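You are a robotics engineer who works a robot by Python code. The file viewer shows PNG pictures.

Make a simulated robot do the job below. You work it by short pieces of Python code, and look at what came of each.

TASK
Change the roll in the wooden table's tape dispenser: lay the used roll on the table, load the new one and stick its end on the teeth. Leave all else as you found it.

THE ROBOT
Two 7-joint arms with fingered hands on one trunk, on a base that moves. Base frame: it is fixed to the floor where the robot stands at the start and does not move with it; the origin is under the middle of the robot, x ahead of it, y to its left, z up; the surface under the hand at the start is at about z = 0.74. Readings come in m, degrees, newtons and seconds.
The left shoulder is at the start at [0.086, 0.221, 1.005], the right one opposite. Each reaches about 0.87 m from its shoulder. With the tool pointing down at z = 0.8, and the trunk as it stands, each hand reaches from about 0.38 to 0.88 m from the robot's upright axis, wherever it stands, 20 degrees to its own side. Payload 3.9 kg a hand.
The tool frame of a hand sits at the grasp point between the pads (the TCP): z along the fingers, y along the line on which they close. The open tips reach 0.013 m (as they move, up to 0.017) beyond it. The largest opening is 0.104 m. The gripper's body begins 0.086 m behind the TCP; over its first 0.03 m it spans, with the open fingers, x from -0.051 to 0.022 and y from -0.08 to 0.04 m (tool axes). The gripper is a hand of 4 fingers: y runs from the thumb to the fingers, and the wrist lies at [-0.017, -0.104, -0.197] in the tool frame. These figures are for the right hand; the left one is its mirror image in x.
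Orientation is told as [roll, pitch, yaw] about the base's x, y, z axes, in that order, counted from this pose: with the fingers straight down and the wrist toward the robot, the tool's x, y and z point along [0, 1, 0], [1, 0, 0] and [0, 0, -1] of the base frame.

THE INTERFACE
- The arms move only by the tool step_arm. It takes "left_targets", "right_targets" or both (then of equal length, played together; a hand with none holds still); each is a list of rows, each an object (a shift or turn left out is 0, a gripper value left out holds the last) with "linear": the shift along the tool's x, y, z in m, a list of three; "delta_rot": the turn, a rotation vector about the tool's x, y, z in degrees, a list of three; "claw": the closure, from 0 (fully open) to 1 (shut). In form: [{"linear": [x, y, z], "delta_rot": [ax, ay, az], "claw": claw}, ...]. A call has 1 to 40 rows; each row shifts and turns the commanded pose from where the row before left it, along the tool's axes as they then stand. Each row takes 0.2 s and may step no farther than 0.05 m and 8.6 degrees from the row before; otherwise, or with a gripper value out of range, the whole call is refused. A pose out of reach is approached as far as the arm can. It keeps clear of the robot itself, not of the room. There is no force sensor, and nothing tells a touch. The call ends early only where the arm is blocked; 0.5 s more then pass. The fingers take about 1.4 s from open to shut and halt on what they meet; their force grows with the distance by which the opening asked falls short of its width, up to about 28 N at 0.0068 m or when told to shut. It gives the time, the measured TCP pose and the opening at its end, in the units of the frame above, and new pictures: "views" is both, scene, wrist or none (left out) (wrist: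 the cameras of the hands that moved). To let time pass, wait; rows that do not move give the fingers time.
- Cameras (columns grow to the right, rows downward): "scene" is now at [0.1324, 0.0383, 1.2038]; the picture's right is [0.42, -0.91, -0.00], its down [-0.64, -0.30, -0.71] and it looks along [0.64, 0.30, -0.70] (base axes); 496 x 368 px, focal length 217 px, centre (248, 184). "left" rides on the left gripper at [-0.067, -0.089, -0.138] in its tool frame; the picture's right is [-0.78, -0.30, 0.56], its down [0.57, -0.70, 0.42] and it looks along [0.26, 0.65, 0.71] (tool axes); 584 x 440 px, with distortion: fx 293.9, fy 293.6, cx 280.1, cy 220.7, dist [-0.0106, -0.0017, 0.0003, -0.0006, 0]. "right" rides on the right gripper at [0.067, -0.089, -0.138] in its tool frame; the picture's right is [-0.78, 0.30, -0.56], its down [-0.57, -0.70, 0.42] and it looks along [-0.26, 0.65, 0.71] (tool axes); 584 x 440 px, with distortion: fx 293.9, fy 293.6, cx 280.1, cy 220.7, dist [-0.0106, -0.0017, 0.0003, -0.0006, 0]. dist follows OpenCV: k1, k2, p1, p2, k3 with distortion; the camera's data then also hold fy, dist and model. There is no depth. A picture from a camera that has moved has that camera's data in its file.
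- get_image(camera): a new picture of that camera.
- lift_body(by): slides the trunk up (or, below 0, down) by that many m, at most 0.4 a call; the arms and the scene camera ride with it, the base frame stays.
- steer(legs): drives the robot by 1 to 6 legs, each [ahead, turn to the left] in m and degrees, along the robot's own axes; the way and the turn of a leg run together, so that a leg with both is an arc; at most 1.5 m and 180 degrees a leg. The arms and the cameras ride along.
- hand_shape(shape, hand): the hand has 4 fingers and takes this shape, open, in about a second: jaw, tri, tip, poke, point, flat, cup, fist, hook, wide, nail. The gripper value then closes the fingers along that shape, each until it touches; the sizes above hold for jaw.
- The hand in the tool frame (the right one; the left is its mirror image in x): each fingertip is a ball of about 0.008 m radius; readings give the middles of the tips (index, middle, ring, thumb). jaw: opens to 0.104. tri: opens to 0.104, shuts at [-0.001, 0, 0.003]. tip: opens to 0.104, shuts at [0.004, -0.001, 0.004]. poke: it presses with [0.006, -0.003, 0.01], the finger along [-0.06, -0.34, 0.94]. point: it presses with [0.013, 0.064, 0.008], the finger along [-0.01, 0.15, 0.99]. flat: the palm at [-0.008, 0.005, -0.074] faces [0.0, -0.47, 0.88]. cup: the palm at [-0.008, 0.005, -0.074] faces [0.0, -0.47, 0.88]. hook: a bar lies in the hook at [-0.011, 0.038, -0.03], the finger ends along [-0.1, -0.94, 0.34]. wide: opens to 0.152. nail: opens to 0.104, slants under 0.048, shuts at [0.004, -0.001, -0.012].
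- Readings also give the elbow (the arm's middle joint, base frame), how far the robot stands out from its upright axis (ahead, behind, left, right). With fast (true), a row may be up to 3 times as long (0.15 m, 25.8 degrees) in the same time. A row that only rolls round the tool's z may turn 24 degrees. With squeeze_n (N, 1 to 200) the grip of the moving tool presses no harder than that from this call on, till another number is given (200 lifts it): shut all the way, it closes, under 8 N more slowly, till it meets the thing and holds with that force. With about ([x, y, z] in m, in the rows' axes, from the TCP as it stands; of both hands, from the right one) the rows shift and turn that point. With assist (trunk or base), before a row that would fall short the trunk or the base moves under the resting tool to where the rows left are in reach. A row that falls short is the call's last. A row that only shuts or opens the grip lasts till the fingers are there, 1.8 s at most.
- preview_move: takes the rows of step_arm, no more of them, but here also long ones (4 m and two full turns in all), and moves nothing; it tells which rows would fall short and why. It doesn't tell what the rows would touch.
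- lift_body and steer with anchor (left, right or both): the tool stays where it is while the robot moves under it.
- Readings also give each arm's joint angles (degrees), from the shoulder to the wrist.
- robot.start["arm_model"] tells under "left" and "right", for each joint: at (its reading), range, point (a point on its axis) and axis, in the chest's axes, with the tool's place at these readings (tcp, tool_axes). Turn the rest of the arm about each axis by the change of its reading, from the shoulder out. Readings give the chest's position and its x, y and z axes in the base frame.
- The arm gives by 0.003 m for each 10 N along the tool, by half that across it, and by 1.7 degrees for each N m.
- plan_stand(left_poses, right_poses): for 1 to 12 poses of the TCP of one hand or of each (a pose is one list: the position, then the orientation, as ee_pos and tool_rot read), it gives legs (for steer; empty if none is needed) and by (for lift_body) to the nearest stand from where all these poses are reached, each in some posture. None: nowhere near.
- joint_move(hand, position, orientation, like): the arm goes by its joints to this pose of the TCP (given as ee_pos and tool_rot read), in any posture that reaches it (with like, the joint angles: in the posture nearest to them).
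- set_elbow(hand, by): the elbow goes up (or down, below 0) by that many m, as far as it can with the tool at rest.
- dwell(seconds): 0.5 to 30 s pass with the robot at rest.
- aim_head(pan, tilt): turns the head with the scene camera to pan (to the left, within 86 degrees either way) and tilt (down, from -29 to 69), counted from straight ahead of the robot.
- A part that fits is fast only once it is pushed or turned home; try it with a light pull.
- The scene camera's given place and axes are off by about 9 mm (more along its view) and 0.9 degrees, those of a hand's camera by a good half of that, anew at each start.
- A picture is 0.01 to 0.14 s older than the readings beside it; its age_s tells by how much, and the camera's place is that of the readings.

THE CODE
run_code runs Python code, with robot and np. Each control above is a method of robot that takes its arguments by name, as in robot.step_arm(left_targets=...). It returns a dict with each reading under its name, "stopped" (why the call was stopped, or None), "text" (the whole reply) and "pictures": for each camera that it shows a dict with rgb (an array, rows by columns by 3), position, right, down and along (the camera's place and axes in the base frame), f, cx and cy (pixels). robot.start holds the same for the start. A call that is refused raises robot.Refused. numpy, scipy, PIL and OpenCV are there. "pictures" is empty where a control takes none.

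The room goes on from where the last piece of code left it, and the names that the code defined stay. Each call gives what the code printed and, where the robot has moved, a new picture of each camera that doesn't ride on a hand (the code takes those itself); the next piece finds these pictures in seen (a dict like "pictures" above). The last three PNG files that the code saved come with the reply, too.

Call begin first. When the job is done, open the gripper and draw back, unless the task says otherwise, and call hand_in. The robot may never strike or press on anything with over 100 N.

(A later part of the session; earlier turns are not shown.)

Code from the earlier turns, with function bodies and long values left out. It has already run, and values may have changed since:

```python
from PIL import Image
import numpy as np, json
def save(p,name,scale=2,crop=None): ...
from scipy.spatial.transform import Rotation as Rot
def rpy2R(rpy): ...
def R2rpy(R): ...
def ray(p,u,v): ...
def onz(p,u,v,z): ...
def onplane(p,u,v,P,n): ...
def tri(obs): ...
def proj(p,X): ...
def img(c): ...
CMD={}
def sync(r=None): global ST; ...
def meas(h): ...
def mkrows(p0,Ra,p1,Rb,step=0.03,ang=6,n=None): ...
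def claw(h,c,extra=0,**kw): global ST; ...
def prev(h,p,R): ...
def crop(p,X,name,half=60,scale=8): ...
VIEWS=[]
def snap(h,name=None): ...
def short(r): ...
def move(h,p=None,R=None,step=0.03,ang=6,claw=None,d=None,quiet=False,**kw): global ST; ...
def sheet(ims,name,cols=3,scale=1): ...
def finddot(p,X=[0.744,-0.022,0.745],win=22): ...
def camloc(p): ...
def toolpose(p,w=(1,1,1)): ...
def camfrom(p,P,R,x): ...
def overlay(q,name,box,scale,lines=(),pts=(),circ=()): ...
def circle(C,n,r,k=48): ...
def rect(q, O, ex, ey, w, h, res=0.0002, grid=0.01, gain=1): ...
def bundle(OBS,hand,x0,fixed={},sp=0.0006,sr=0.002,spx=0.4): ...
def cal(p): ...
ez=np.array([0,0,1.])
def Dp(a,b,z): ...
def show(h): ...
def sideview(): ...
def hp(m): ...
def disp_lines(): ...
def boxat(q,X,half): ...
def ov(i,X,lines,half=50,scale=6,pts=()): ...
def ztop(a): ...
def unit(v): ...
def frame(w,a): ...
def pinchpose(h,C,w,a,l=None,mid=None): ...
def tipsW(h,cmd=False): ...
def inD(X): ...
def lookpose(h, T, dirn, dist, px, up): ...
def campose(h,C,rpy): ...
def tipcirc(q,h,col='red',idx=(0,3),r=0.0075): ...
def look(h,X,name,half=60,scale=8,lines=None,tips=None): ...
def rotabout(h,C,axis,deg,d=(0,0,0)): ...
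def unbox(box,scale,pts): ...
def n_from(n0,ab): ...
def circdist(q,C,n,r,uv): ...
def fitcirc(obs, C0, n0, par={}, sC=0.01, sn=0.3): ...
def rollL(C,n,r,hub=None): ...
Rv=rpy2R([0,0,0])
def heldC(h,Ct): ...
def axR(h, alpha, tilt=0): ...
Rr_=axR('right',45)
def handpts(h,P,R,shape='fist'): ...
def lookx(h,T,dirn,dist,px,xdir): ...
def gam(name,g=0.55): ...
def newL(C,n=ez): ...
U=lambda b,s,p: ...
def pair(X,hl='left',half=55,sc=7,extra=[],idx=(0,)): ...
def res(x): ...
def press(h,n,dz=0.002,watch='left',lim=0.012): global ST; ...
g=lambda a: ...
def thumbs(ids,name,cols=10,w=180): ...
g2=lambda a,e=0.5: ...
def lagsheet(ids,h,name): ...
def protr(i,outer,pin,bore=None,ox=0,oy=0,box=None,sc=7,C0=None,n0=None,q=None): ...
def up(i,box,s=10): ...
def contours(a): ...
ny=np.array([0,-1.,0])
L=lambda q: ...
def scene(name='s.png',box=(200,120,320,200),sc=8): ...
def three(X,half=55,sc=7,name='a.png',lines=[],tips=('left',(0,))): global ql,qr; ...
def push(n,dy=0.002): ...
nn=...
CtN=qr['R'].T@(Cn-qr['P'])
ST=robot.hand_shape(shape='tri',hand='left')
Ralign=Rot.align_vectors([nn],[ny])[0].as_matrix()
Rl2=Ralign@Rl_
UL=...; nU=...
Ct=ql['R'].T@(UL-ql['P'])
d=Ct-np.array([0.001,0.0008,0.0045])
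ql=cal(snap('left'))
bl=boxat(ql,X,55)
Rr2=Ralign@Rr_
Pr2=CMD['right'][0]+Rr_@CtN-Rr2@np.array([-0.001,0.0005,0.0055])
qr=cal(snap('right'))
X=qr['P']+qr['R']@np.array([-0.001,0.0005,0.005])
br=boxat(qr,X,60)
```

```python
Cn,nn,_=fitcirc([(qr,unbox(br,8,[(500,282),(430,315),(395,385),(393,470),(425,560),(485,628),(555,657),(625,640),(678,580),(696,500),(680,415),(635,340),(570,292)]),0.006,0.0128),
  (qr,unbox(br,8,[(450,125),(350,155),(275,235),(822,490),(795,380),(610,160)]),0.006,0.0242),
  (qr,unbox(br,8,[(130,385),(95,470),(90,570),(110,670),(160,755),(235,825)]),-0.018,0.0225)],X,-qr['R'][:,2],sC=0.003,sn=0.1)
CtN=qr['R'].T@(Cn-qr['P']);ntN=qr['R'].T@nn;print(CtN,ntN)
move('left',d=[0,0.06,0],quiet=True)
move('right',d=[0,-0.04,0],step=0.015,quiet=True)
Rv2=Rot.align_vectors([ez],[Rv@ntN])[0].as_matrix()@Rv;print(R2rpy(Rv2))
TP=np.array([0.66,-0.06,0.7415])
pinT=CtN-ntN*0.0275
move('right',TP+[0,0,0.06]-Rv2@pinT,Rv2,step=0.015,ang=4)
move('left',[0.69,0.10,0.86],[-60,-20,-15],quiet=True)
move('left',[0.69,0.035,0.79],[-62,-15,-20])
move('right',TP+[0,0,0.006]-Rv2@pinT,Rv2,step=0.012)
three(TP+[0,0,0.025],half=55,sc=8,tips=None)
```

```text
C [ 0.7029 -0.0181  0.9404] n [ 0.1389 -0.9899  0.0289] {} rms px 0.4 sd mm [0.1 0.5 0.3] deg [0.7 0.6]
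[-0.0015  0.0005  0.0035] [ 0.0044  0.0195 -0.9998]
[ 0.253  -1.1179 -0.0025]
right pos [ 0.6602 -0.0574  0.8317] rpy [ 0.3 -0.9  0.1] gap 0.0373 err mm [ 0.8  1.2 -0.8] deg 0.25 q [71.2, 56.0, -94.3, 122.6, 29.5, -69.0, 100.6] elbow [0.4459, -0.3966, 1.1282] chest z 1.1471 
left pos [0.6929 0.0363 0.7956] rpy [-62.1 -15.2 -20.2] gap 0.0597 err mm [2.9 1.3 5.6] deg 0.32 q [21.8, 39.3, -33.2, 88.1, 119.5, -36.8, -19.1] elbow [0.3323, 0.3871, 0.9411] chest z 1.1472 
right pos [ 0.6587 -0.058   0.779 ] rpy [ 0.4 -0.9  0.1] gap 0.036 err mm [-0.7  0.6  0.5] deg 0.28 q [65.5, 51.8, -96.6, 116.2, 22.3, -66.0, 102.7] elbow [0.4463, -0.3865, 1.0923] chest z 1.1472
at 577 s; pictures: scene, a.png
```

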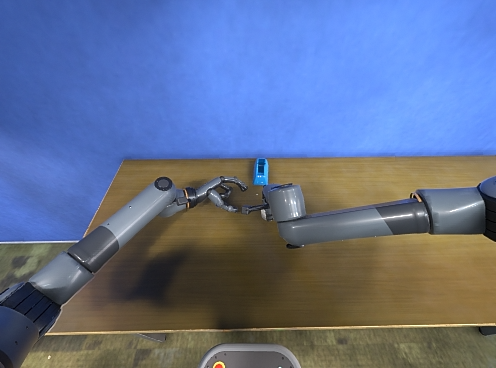

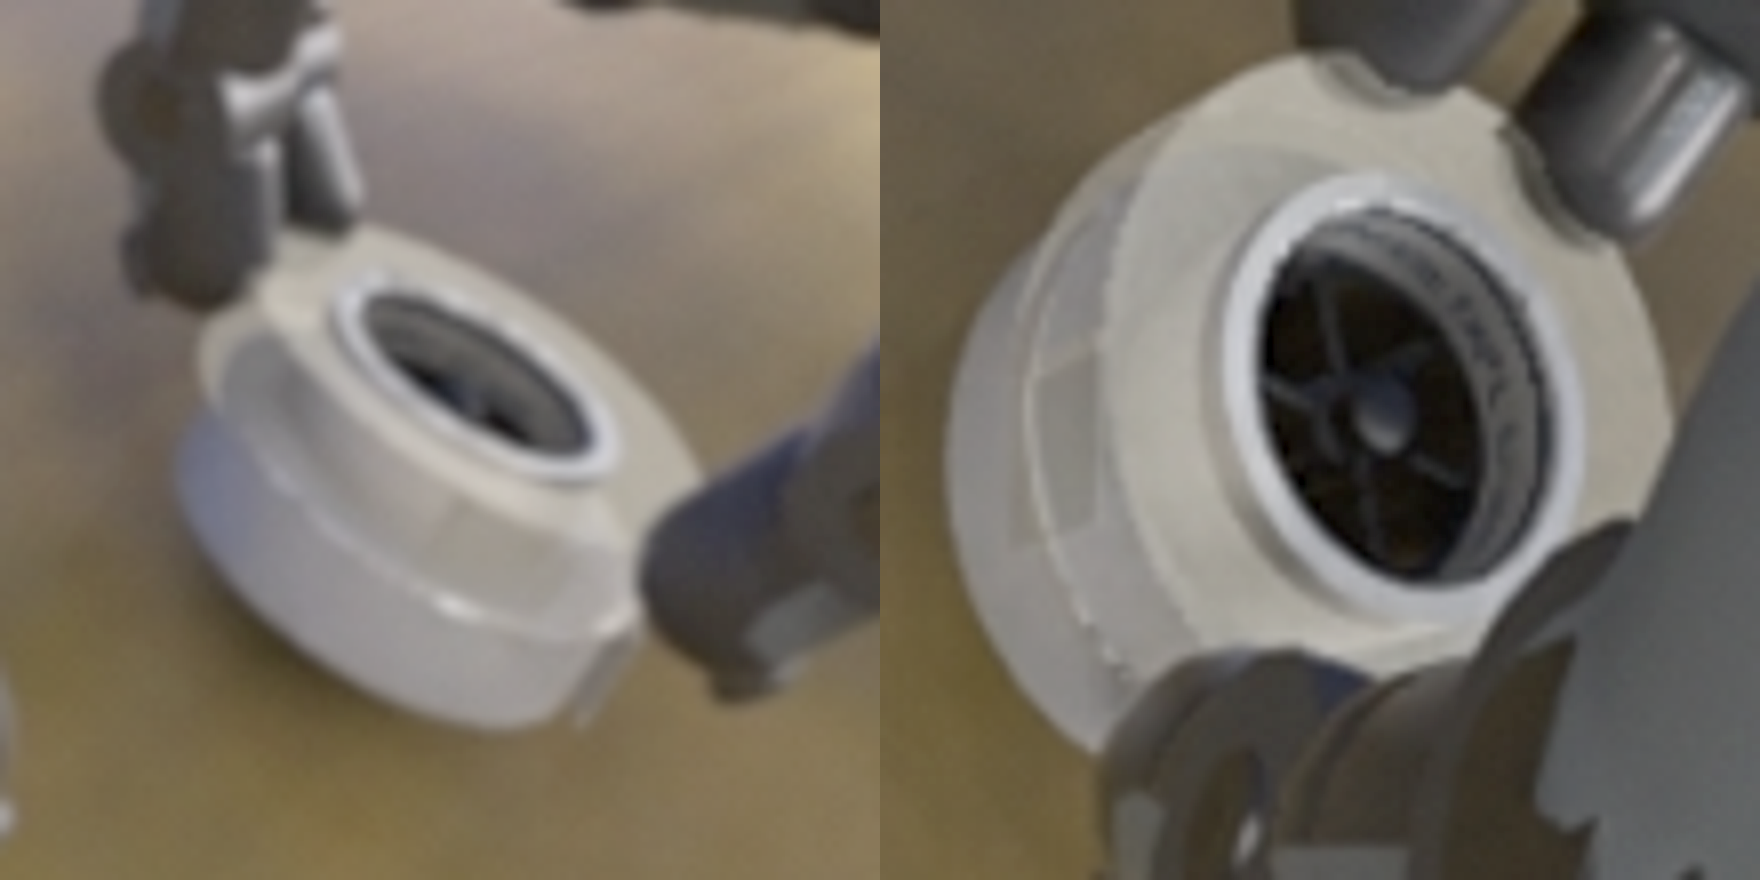

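```python
move('left',d=[0,0,0.004],quiet=True)
Xt=qr['P']+qr['R']@CtN;bR=boxat(qr,Xt,55);bL=boxat(ql,TP+[0,0,0.022],50)
ims=[];ims2=[]
def tpress(n,dz=0.002,lim=0.008):
    for i in range(n):
        move('right',d=[0,0,-dz],quiet=True);e=meas('right')[0]-CMD['right'][0]
        print(i,'cmd z',round(CMD['right'][0][2],4),'lag',np.round(e*1000,1),ST['right_finger_gap'])
        q=cal(snap('right'));ims.append(g2(np.array(overlay(q,None,bR,4)),0.6))
        q=cal(snap('left'));ims2.append(g2(np.array(overlay(q,None,bL,4)),0.6))
        if e[2]>lim: break
tpress(8)
sheet(ims,'a.png',4);sheet(ims2,'b.png',4)
```

```text
0 cmd z 0.7765 lag [ 0.5  1.9 -1.2] 0.036
1 cmd z 0.7745 lag [0.6 2.2 0.5] 0.0364
2 cmd z 0.7725 lag [-0.   1.5  3.1] 0.0364
3 cmd z 0.7705 lag [0.2 1.6 4.8] 0.0364
4 cmd z 0.7685 lag [0.6 1.3 5.7] 0.0366
5 cmd z 0.7665 lag [0.6 2.8 7.3] 0.0365
6 cmd z 0.7645 lag [1.4 2.9 9.6] 0.0367
at 581 s; pictures: scene, a.png, b.png
```

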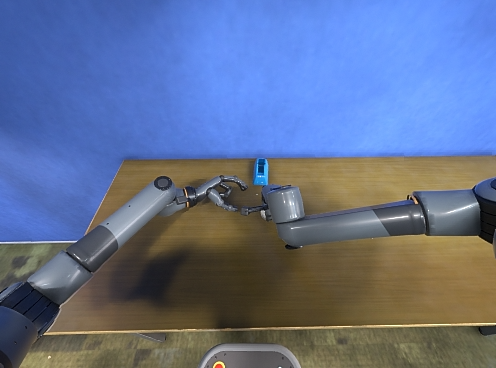

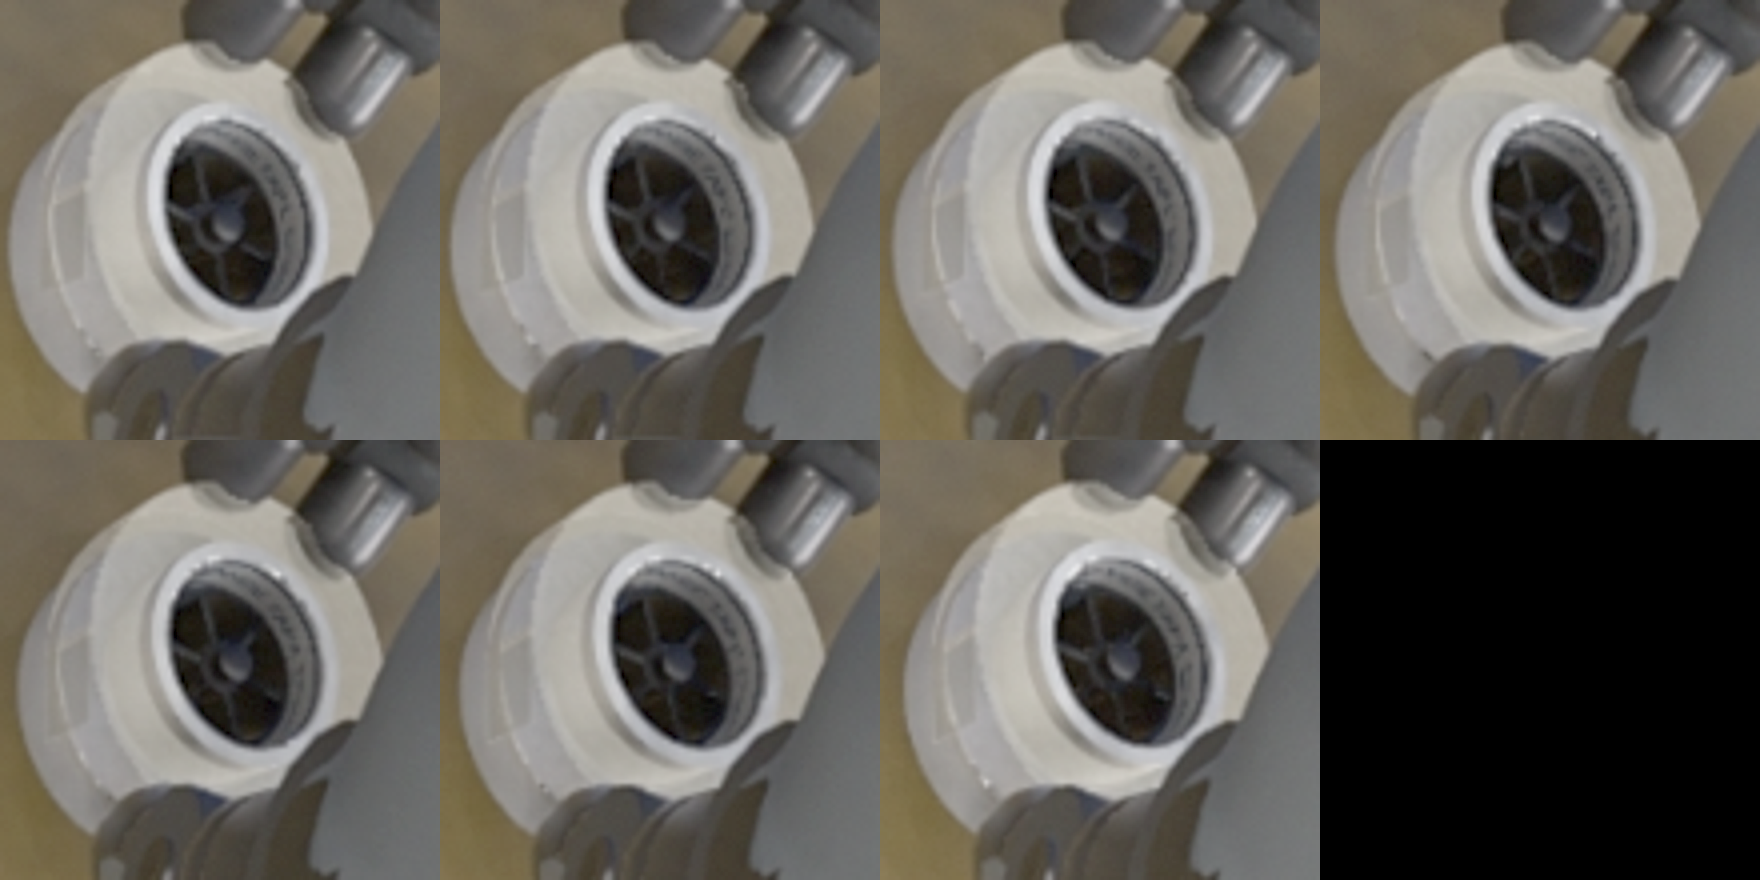

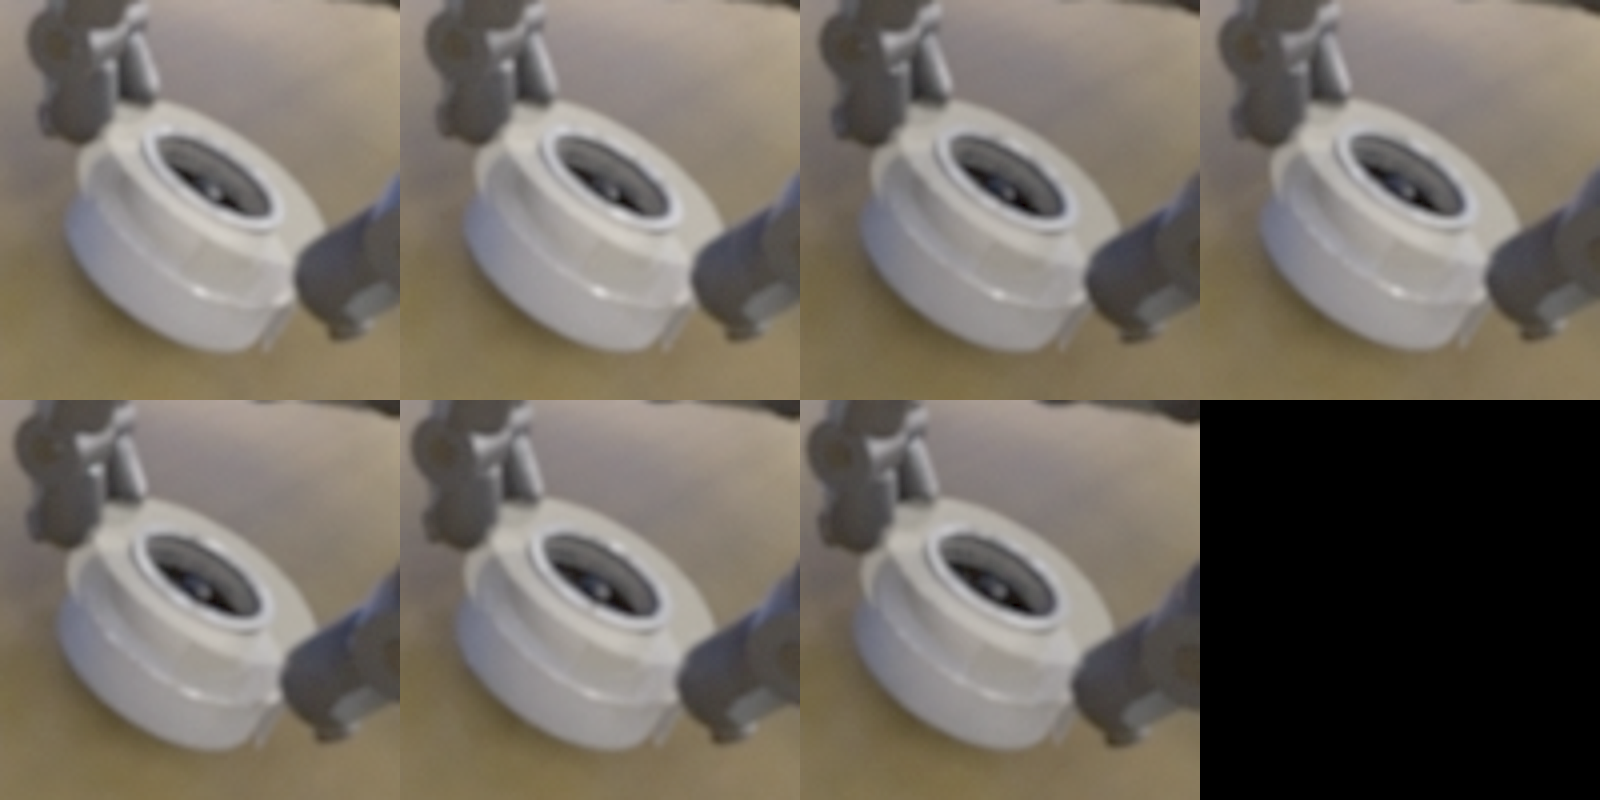

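```python
move('right',d=[0,0,0.012],step=0.004,quiet=True)
move('right',d=[0,0,0.04],step=0.015,quiet=True)
move('left',[0.69,0.12,0.86],[-65,-15,-15],quiet=True)
move('right',[0.70,-0.06,0.94],Rr_,step=0.015,ang=4)
claw('left',0.0,extra=2,squeeze_n=200)
ST=robot.hand_shape(shape='flat',hand='left')
ST=robot.dwell(seconds=1);print(ST['left_fingertips'])
nP=unit(np.array([0,-0.47,0.88]));palm=np.array([0.008,0.005,-0.074])
Rp=axR('left',0)@Rot.align_vectors([[0,0,1]],[nP])[0].as_matrix();print(Rp@nP,R2rpy(Rp))
qr=cal(snap('right'));X=qr['P']+qr['R']@CtN;br=boxat(qr,X,60)
Image.fromarray(g2(np.array(overlay(qr,None,br,8,lines=newL(X,qr['R']@ntN))),0.6)).save('a.png')
PINw=heldC('right',pinT);print(PINw)
r=prev('left',PINw+[0,0.08,0]-Rp@palm,Rp)
```

```text
right pos [ 0.7029 -0.0578  0.9404] rpy [90.  45.1  0.1] gap 0.0368 err mm [2.9 2.2 0.4] deg 0.14 q [50.0, 74.0, -65.2, 117.2, 107.6, -13.9, 95.5] elbow [0.3629, -0.4702, 1.1176] chest z 1.1469 
left gap 0.0941 tips [[-0.0118, 0.0589, 0.0035], [0.0106, 0.0606, 0.0042], [0.0305, -0.0075, -0.0541], [0.0001, -0.0598, 0.0007]] None
[[-0.0163, 0.0921, -0.02], [0.0112, 0.1059, -0.0191], [0.0397, 0.0975, -0.0233], [-0.0403, 0.0562, -0.0466]]
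[-0. -1.  0.] [-90.       0.      28.1063]
[ 0.6987 -0.0274  0.9384]
every row is in reach
left fingertips at the last pose, as now bent (base frame): [[0.803, 0.048, 0.966], [0.816, 0.053, 0.939], [0.806, 0.053, 0.911], [0.759, 0.054, 0.991]]
at 598 s; pictures: scene, a.png
```

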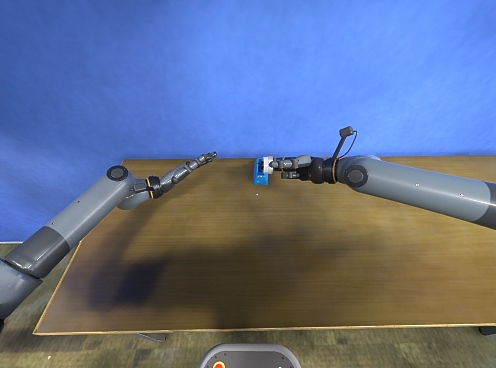

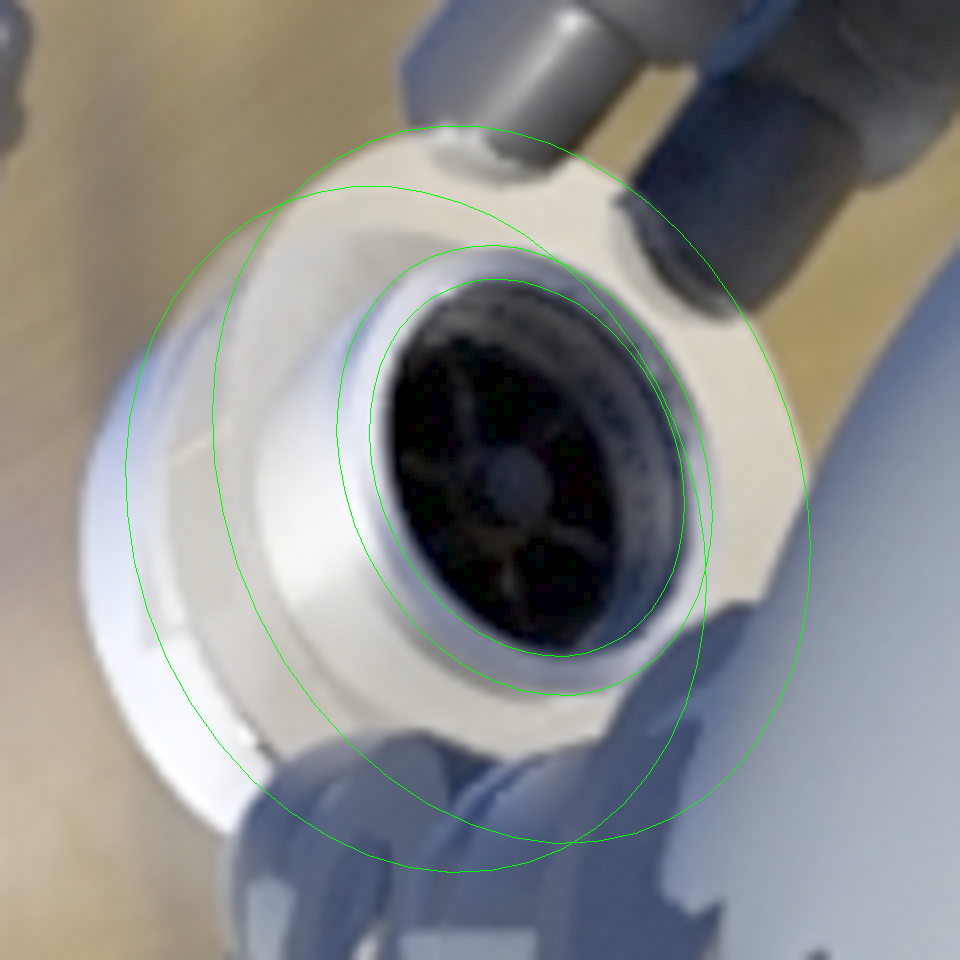

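```python
move('left',PINw+[0,0.10,0]-Rp@palm,Rp,step=0.02,ang=5,quiet=True)
move('left',PINw+[0,0.05,0]-Rp@palm,Rp,step=0.02)
qr=cal(snap('right'));ql=cal(snap('left'))
PL=meas('left')[0]+meas('left')[1]@palm
a=np.array(overlay(qr,None,(0,0,584,440),2,lines=[(circle(PL,ny,0.0225),'yellow')],pts=[(PL,'yellow')]));Image.fromarray(g2(a,0.6)).save('a.png')
Image.fromarray(g2(np.array(overlay(ql,None,(0,0,584,440),2,lines=[(circle(PL,ny,0.0225),'yellow')],pts=[(PL,'yellow')])),0.6)).save('b.png')
scene(box=(190,110,320,220),sc=7);
```

```text
left pos [ 0.7315 -0.0434  0.9489] rpy [-90.   -0.1  28.1] gap 0.0 err mm [2.3 1.6 2.5] deg 0.1 q [36.5, 44.4, -54.4, 113.9, 149.8, 40.7, -6.2] elbow [0.3901, 0.389, 0.9895] chest z 1.1479
at 601 s; pictures: scene, a.png, b.png, s.png
```

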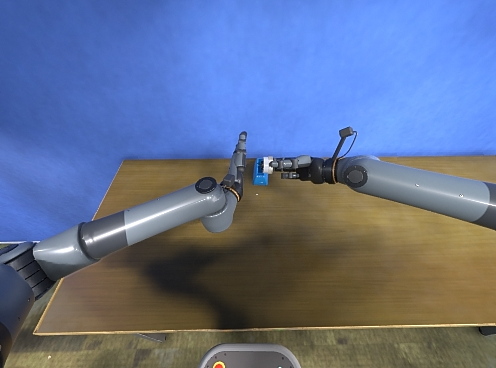

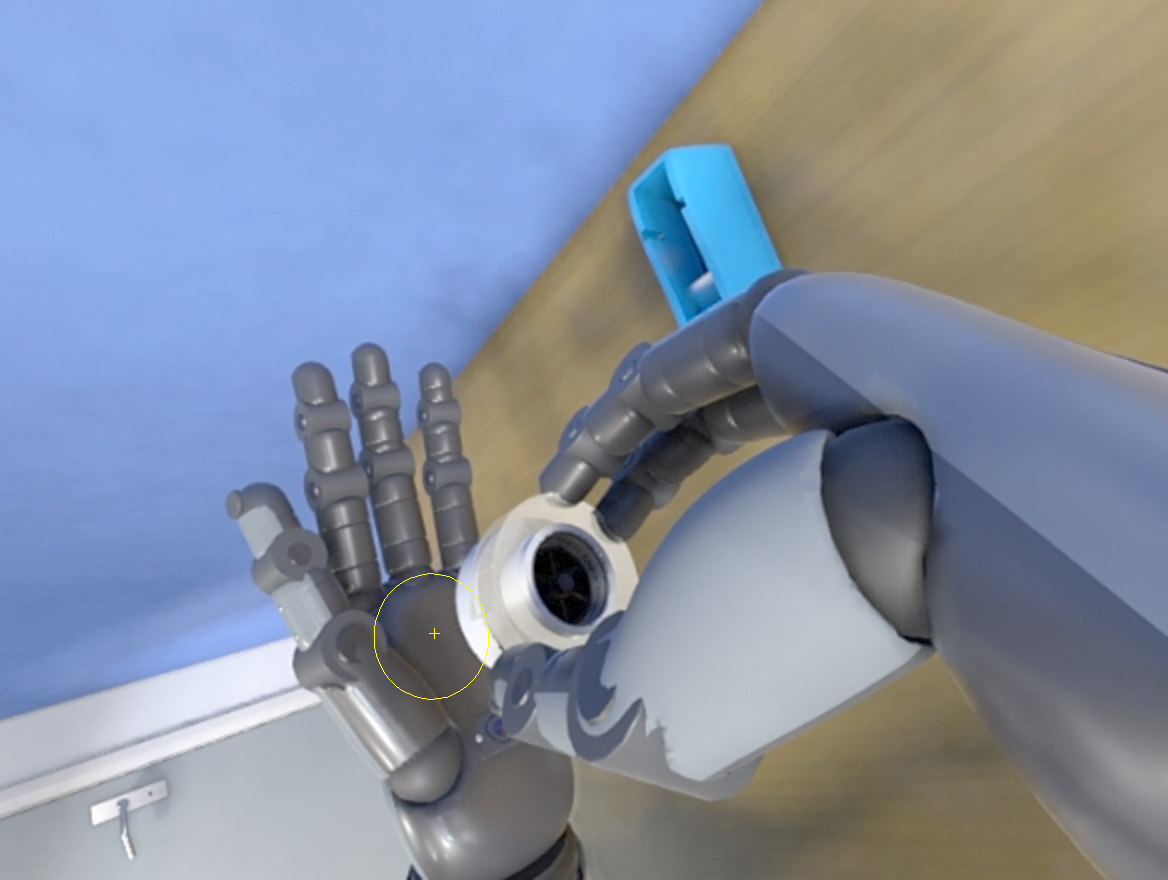

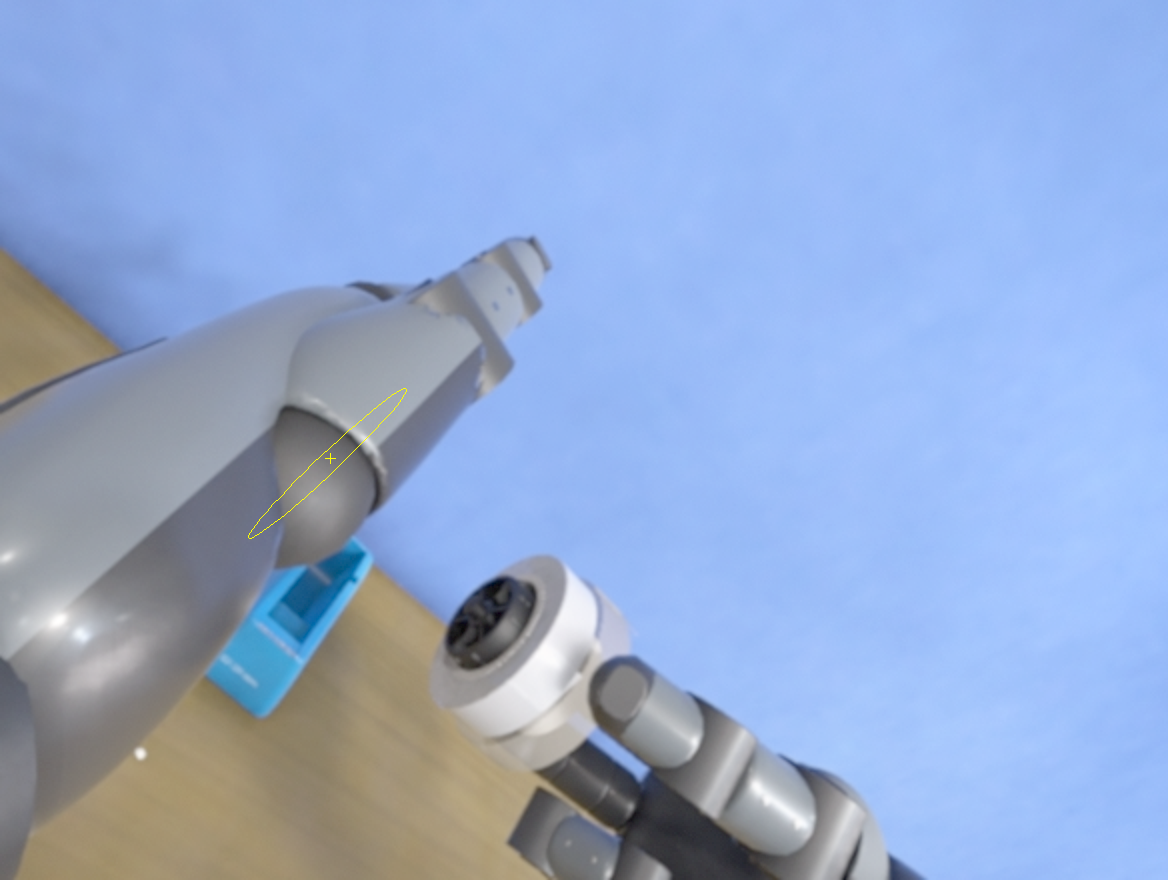

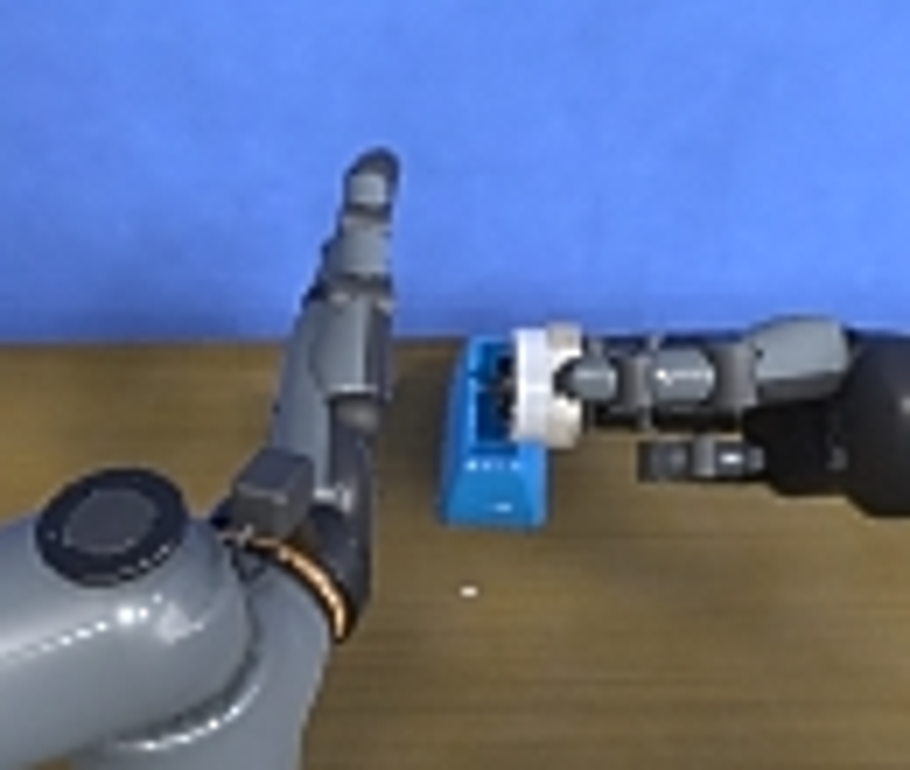

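```python
palm2=np.array([0.020,0.005,-0.074])
offL=np.array([0.0025,0.0018,0.0025])
move('left',PINw+[0,0.03,0]-Rp@palm2-offL,Rp,step=0.015,quiet=True)
move('left',PINw+[0,0.014,0]-Rp@palm2-offL,Rp,step=0.008)
Xh=heldC('right',CtN)
three(PINw,half=90,sc=5,tips=None);scene(box=(225,130,305,195),sc=12);
```

```text
left pos [ 0.7311 -0.0819  0.96  ] rpy [-89.9  -0.1  28.1] gap 0.0 err mm [4.4 0.9 4.1] deg 0.14 q [39.6, 38.6, -55.8, 111.6, 151.4, 44.0, -9.5] elbow [0.4049, 0.3571, 0.9835] chest z 1.1479
at 603 s; pictures: scene, a.png, s.png
```

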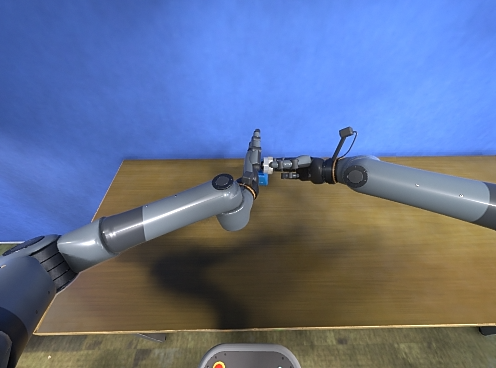

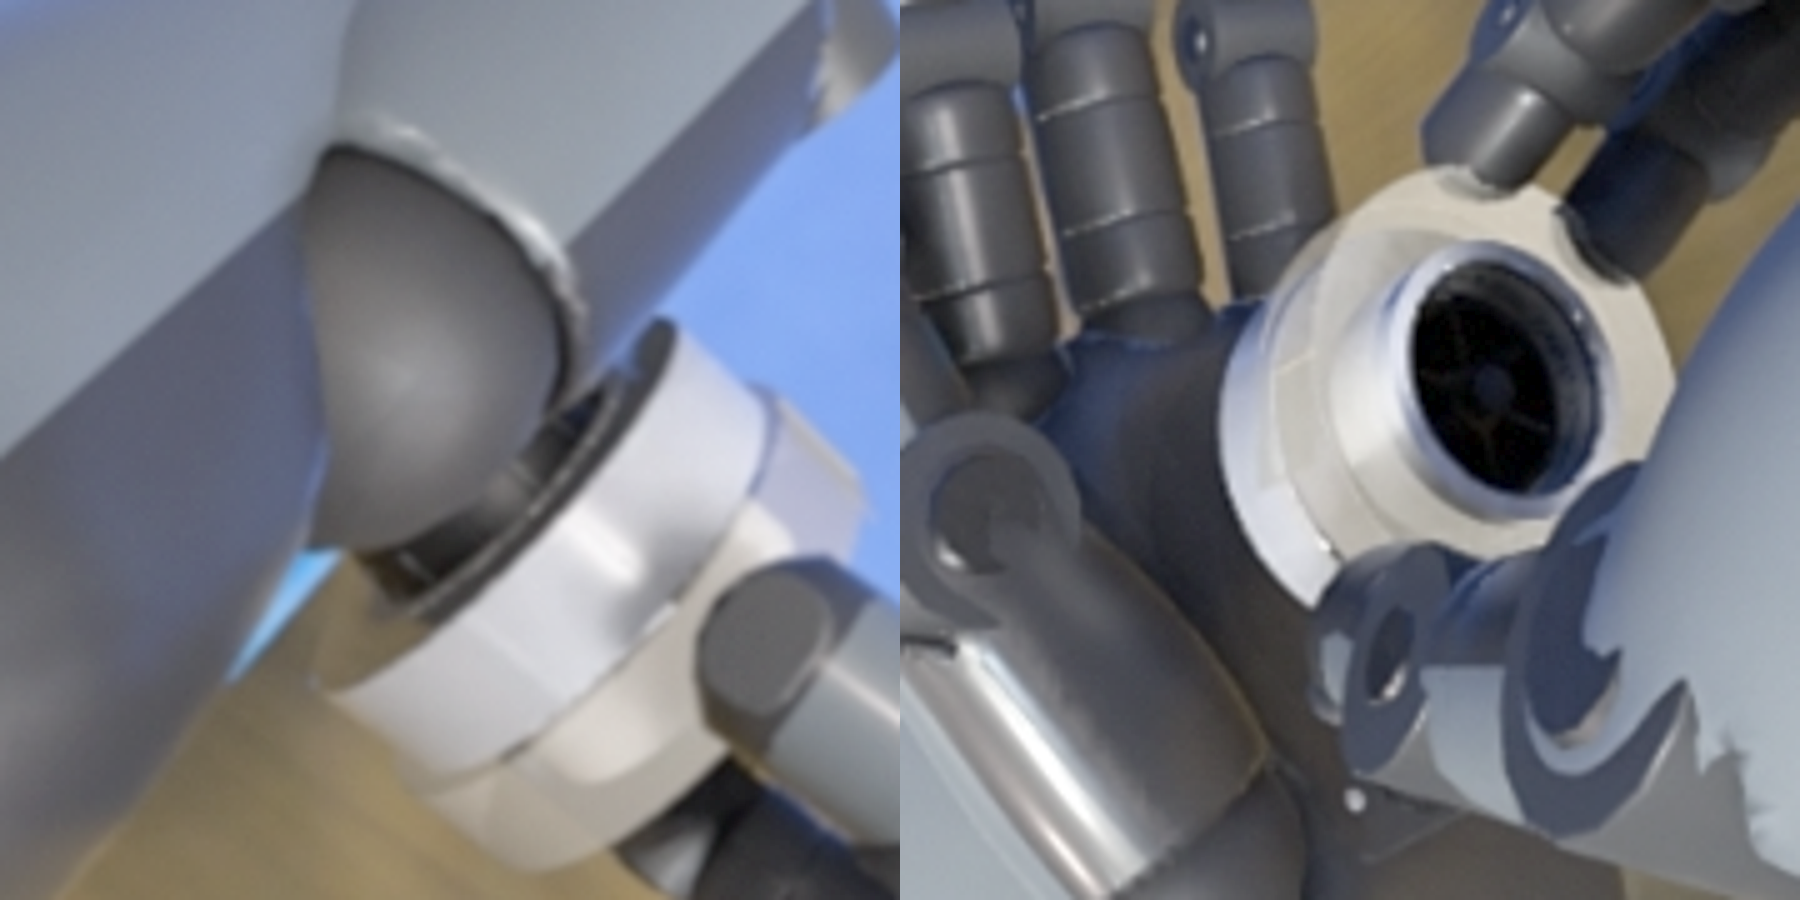

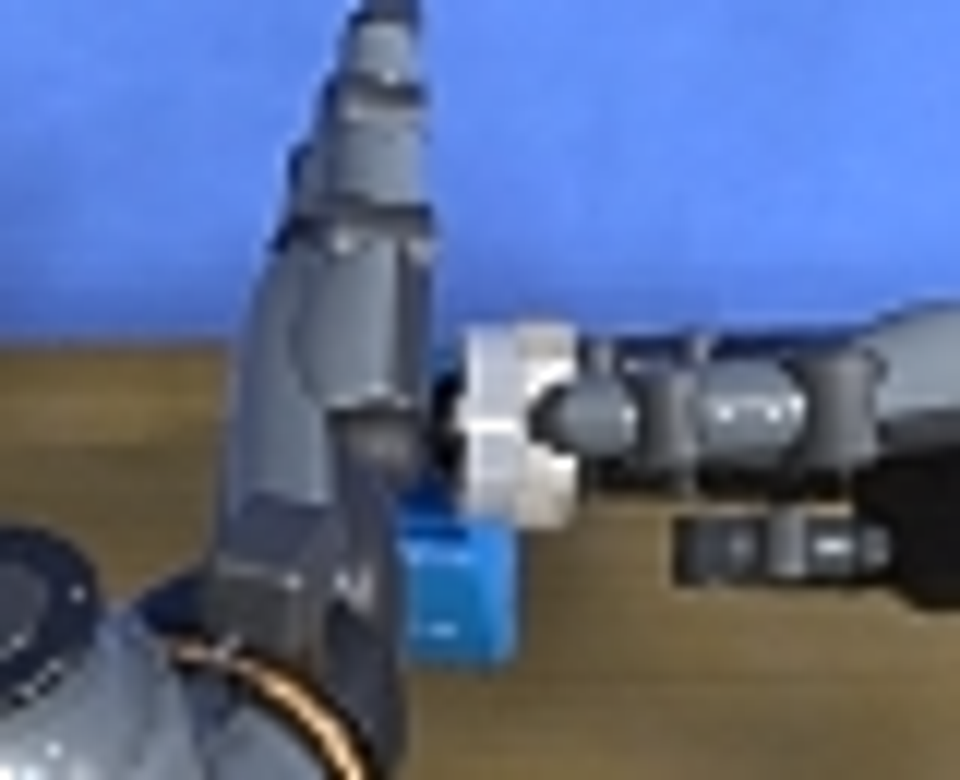

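```python
iR=[i for i,v in enumerate(VIEWS) if v['hand']=='right'][-2];iL=[i for i,v in enumerate(VIEWS) if v['hand']=='left'][-2]
qa=cal(VIEWS[iR]);qb=cal(VIEWS[iL])
def tri2(obs):
    A=np.zeros((3,3));b=np.zeros(3)
    for q,(u,v) in obs:
        o,d=ray(q,u,v);d=unit(d);M=np.eye(3)-np.outer(d,d);A+=M;b+=M@o
    X=np.linalg.solve(A,b);return X,[np.round(proj(q,X)[0]-np.array(uv),1) for q,uv in obs]
for nm,a,b in(('base ball',(425,765),(322,490)),('mcp',(355,647),(490,365)),('ip',(297,552),(528,300))):
    X,e=tri2([(qa,np.array(a)/2-0.5),(qb,np.array(b)/2-0.5)])
    print(nm,np.round((X-(qb['P']+qb['R']@palm2))*1000,1),e,'dist',np.linalg.norm(X-qa['position']))
```

```text
base ball [-38.7   0.6  29.1] [array([-3.2, -0.9]), array([-3.1,  6.9])] dist 0.2291482479608174
mcp [ 4.6 -8.2 47.3] [array([-6.8,  0.1]), array([-5.1,  8.2])] dist 0.21367977361633628
ip [39.5 -6.5 57.3] [array([-5.9,  0.5]), array([-4. ,  5.5])] dist 0.2178948165239885
at 603 s; pictures: none, as the robot has not moved
```

```python
move('left',d=[0,0.025,0],step=0.012,quiet=True)
Ra=axR('right',-10);Ra=Rot.align_vectors([ny],[Ra@ntN])[0].as_matrix()@Ra
Pa=CMD['right'][0]+Rr_@pinT-Ra@pinT
move('right',Pa,Ra,ang=4)
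PINw=heldC('right',pinT);print(PINw)
move('left',PINw+[0,0.012,0]-Rp@palm2-np.array([0.0035,0.0012,0.0035]),Rp,step=0.008)
Xh=heldC('right',CtN)
three(PINw,half=90,sc=5,tips=None);scene(box=(225,130,305,195),sc=12);
```

```text
right pos [ 0.699  -0.0589  0.9398] rpy [ 90.6 -10.2  -0.7] gap 0.0369 err mm [ 1.   1.1 -0.4] deg 0.53 q [7.2, 32.9, -14.6, 107.8, 113.6, -29.0, 8.4] elbow [0.2646, -0.3733, 0.9056] chest z 1.1468 
[ 0.6996 -0.0279  0.9386]
left pos [ 0.7283 -0.0828  0.9589] rpy [-90.   0.  28.] gap 0.0 err mm [1.8 1.9 3.8] deg 0.11 q [39.5, 38.5, -55.7, 111.8, 151.5, 44.1, -9.8] elbow [0.4071, 0.3589, 0.9793] chest z 1.1467
at 608 s; pictures: scene, a.png, s.png
```

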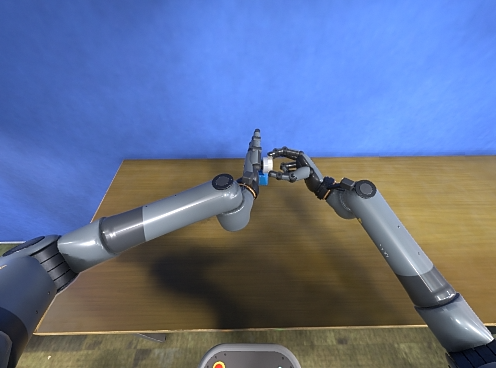

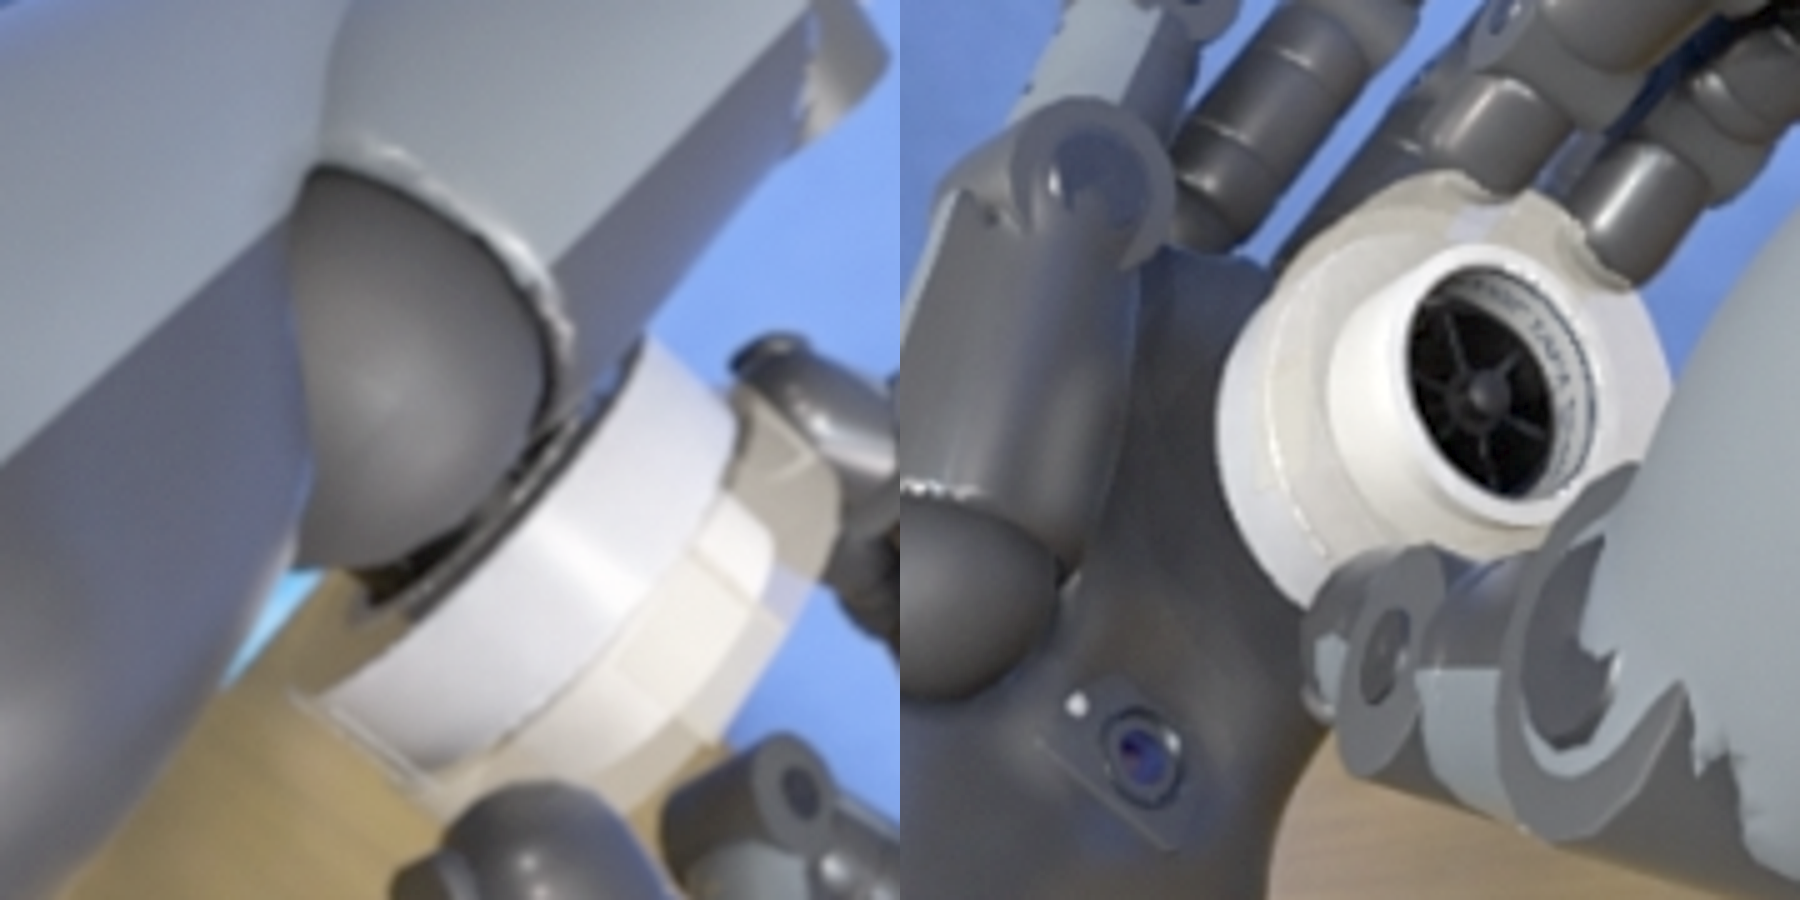

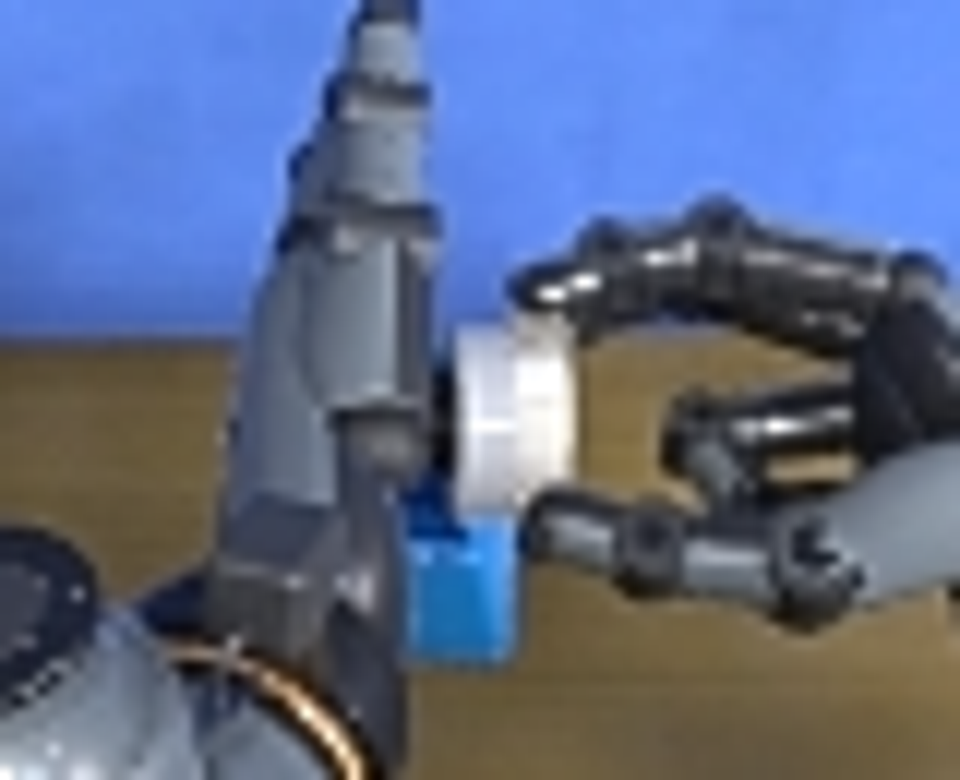

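```python
bR=boxat(qr,Xh,58)
def push(n,dy=0.003,lim=0.006):
    for i in range(n):
        move('left',d=[0,-dy,0],quiet=True)
        el=meas('left')[0]-CMD['left'][0];er=meas('right')[0]-CMD['right'][0]
        print(i,'cmd y',round(CMD['left'][0][1],4),'lag L',np.round(el*1000,1),'lag R',np.round(er*1000,1),ST['right_finger_gap'],ST['left_tool_rot'])
        q=cal(snap('right'));ims.append(g2(np.array(overlay(q,None,bR,4)),0.6))
        p=robot.get_image(camera='scene');pp=p['pictures']['scene'] if 'pictures' in p else p
        ims2.append(np.array(Image.fromarray(pp['rgb']).crop((248,146,288,182)).resize((440,396),Image.BICUBIC)))
        if er[1]<0.001-lim: break
ims=[];ims2=[]
push(6)
sheet(ims,'a.png',3);sheet(ims2,'b.png',3)
```

```text
0 cmd y -0.0877 lag L [1.7 1.8 3.2] lag R [ 1.3  2.  -0.1] 0.0369 [-89.9, 0.0, 27.8]
1 cmd y -0.0907 lag L [1.9 1.8 3.1] lag R [ 1.3  2.  -0.1] 0.037 [-89.9, 0.0, 27.8]
2 cmd y -0.0937 lag L [2.2 2.5 2.8] lag R [ 1.3  2.  -0.1] 0.037 [-89.9, 0.0, 27.8]
3 cmd y -0.0967 lag L [2.8 2.1 4.1] lag R [ 1.3  2.  -0.1] 0.037 [-89.8, 0.0, 28.0]
4 cmd y -0.0997 lag L [3.2 2.5 3.4] lag R [ 1.3  1.6 -0.2] 0.037 [-89.8, 0.0, 27.9]
5 cmd y -0.1027 lag L [1.6 2.  3.7] lag R [-0.2  0.5 -0.2] 0.037 [-89.8, -0.1, 27.7]
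at 613 s; pictures: scene, a.png, b.png
```

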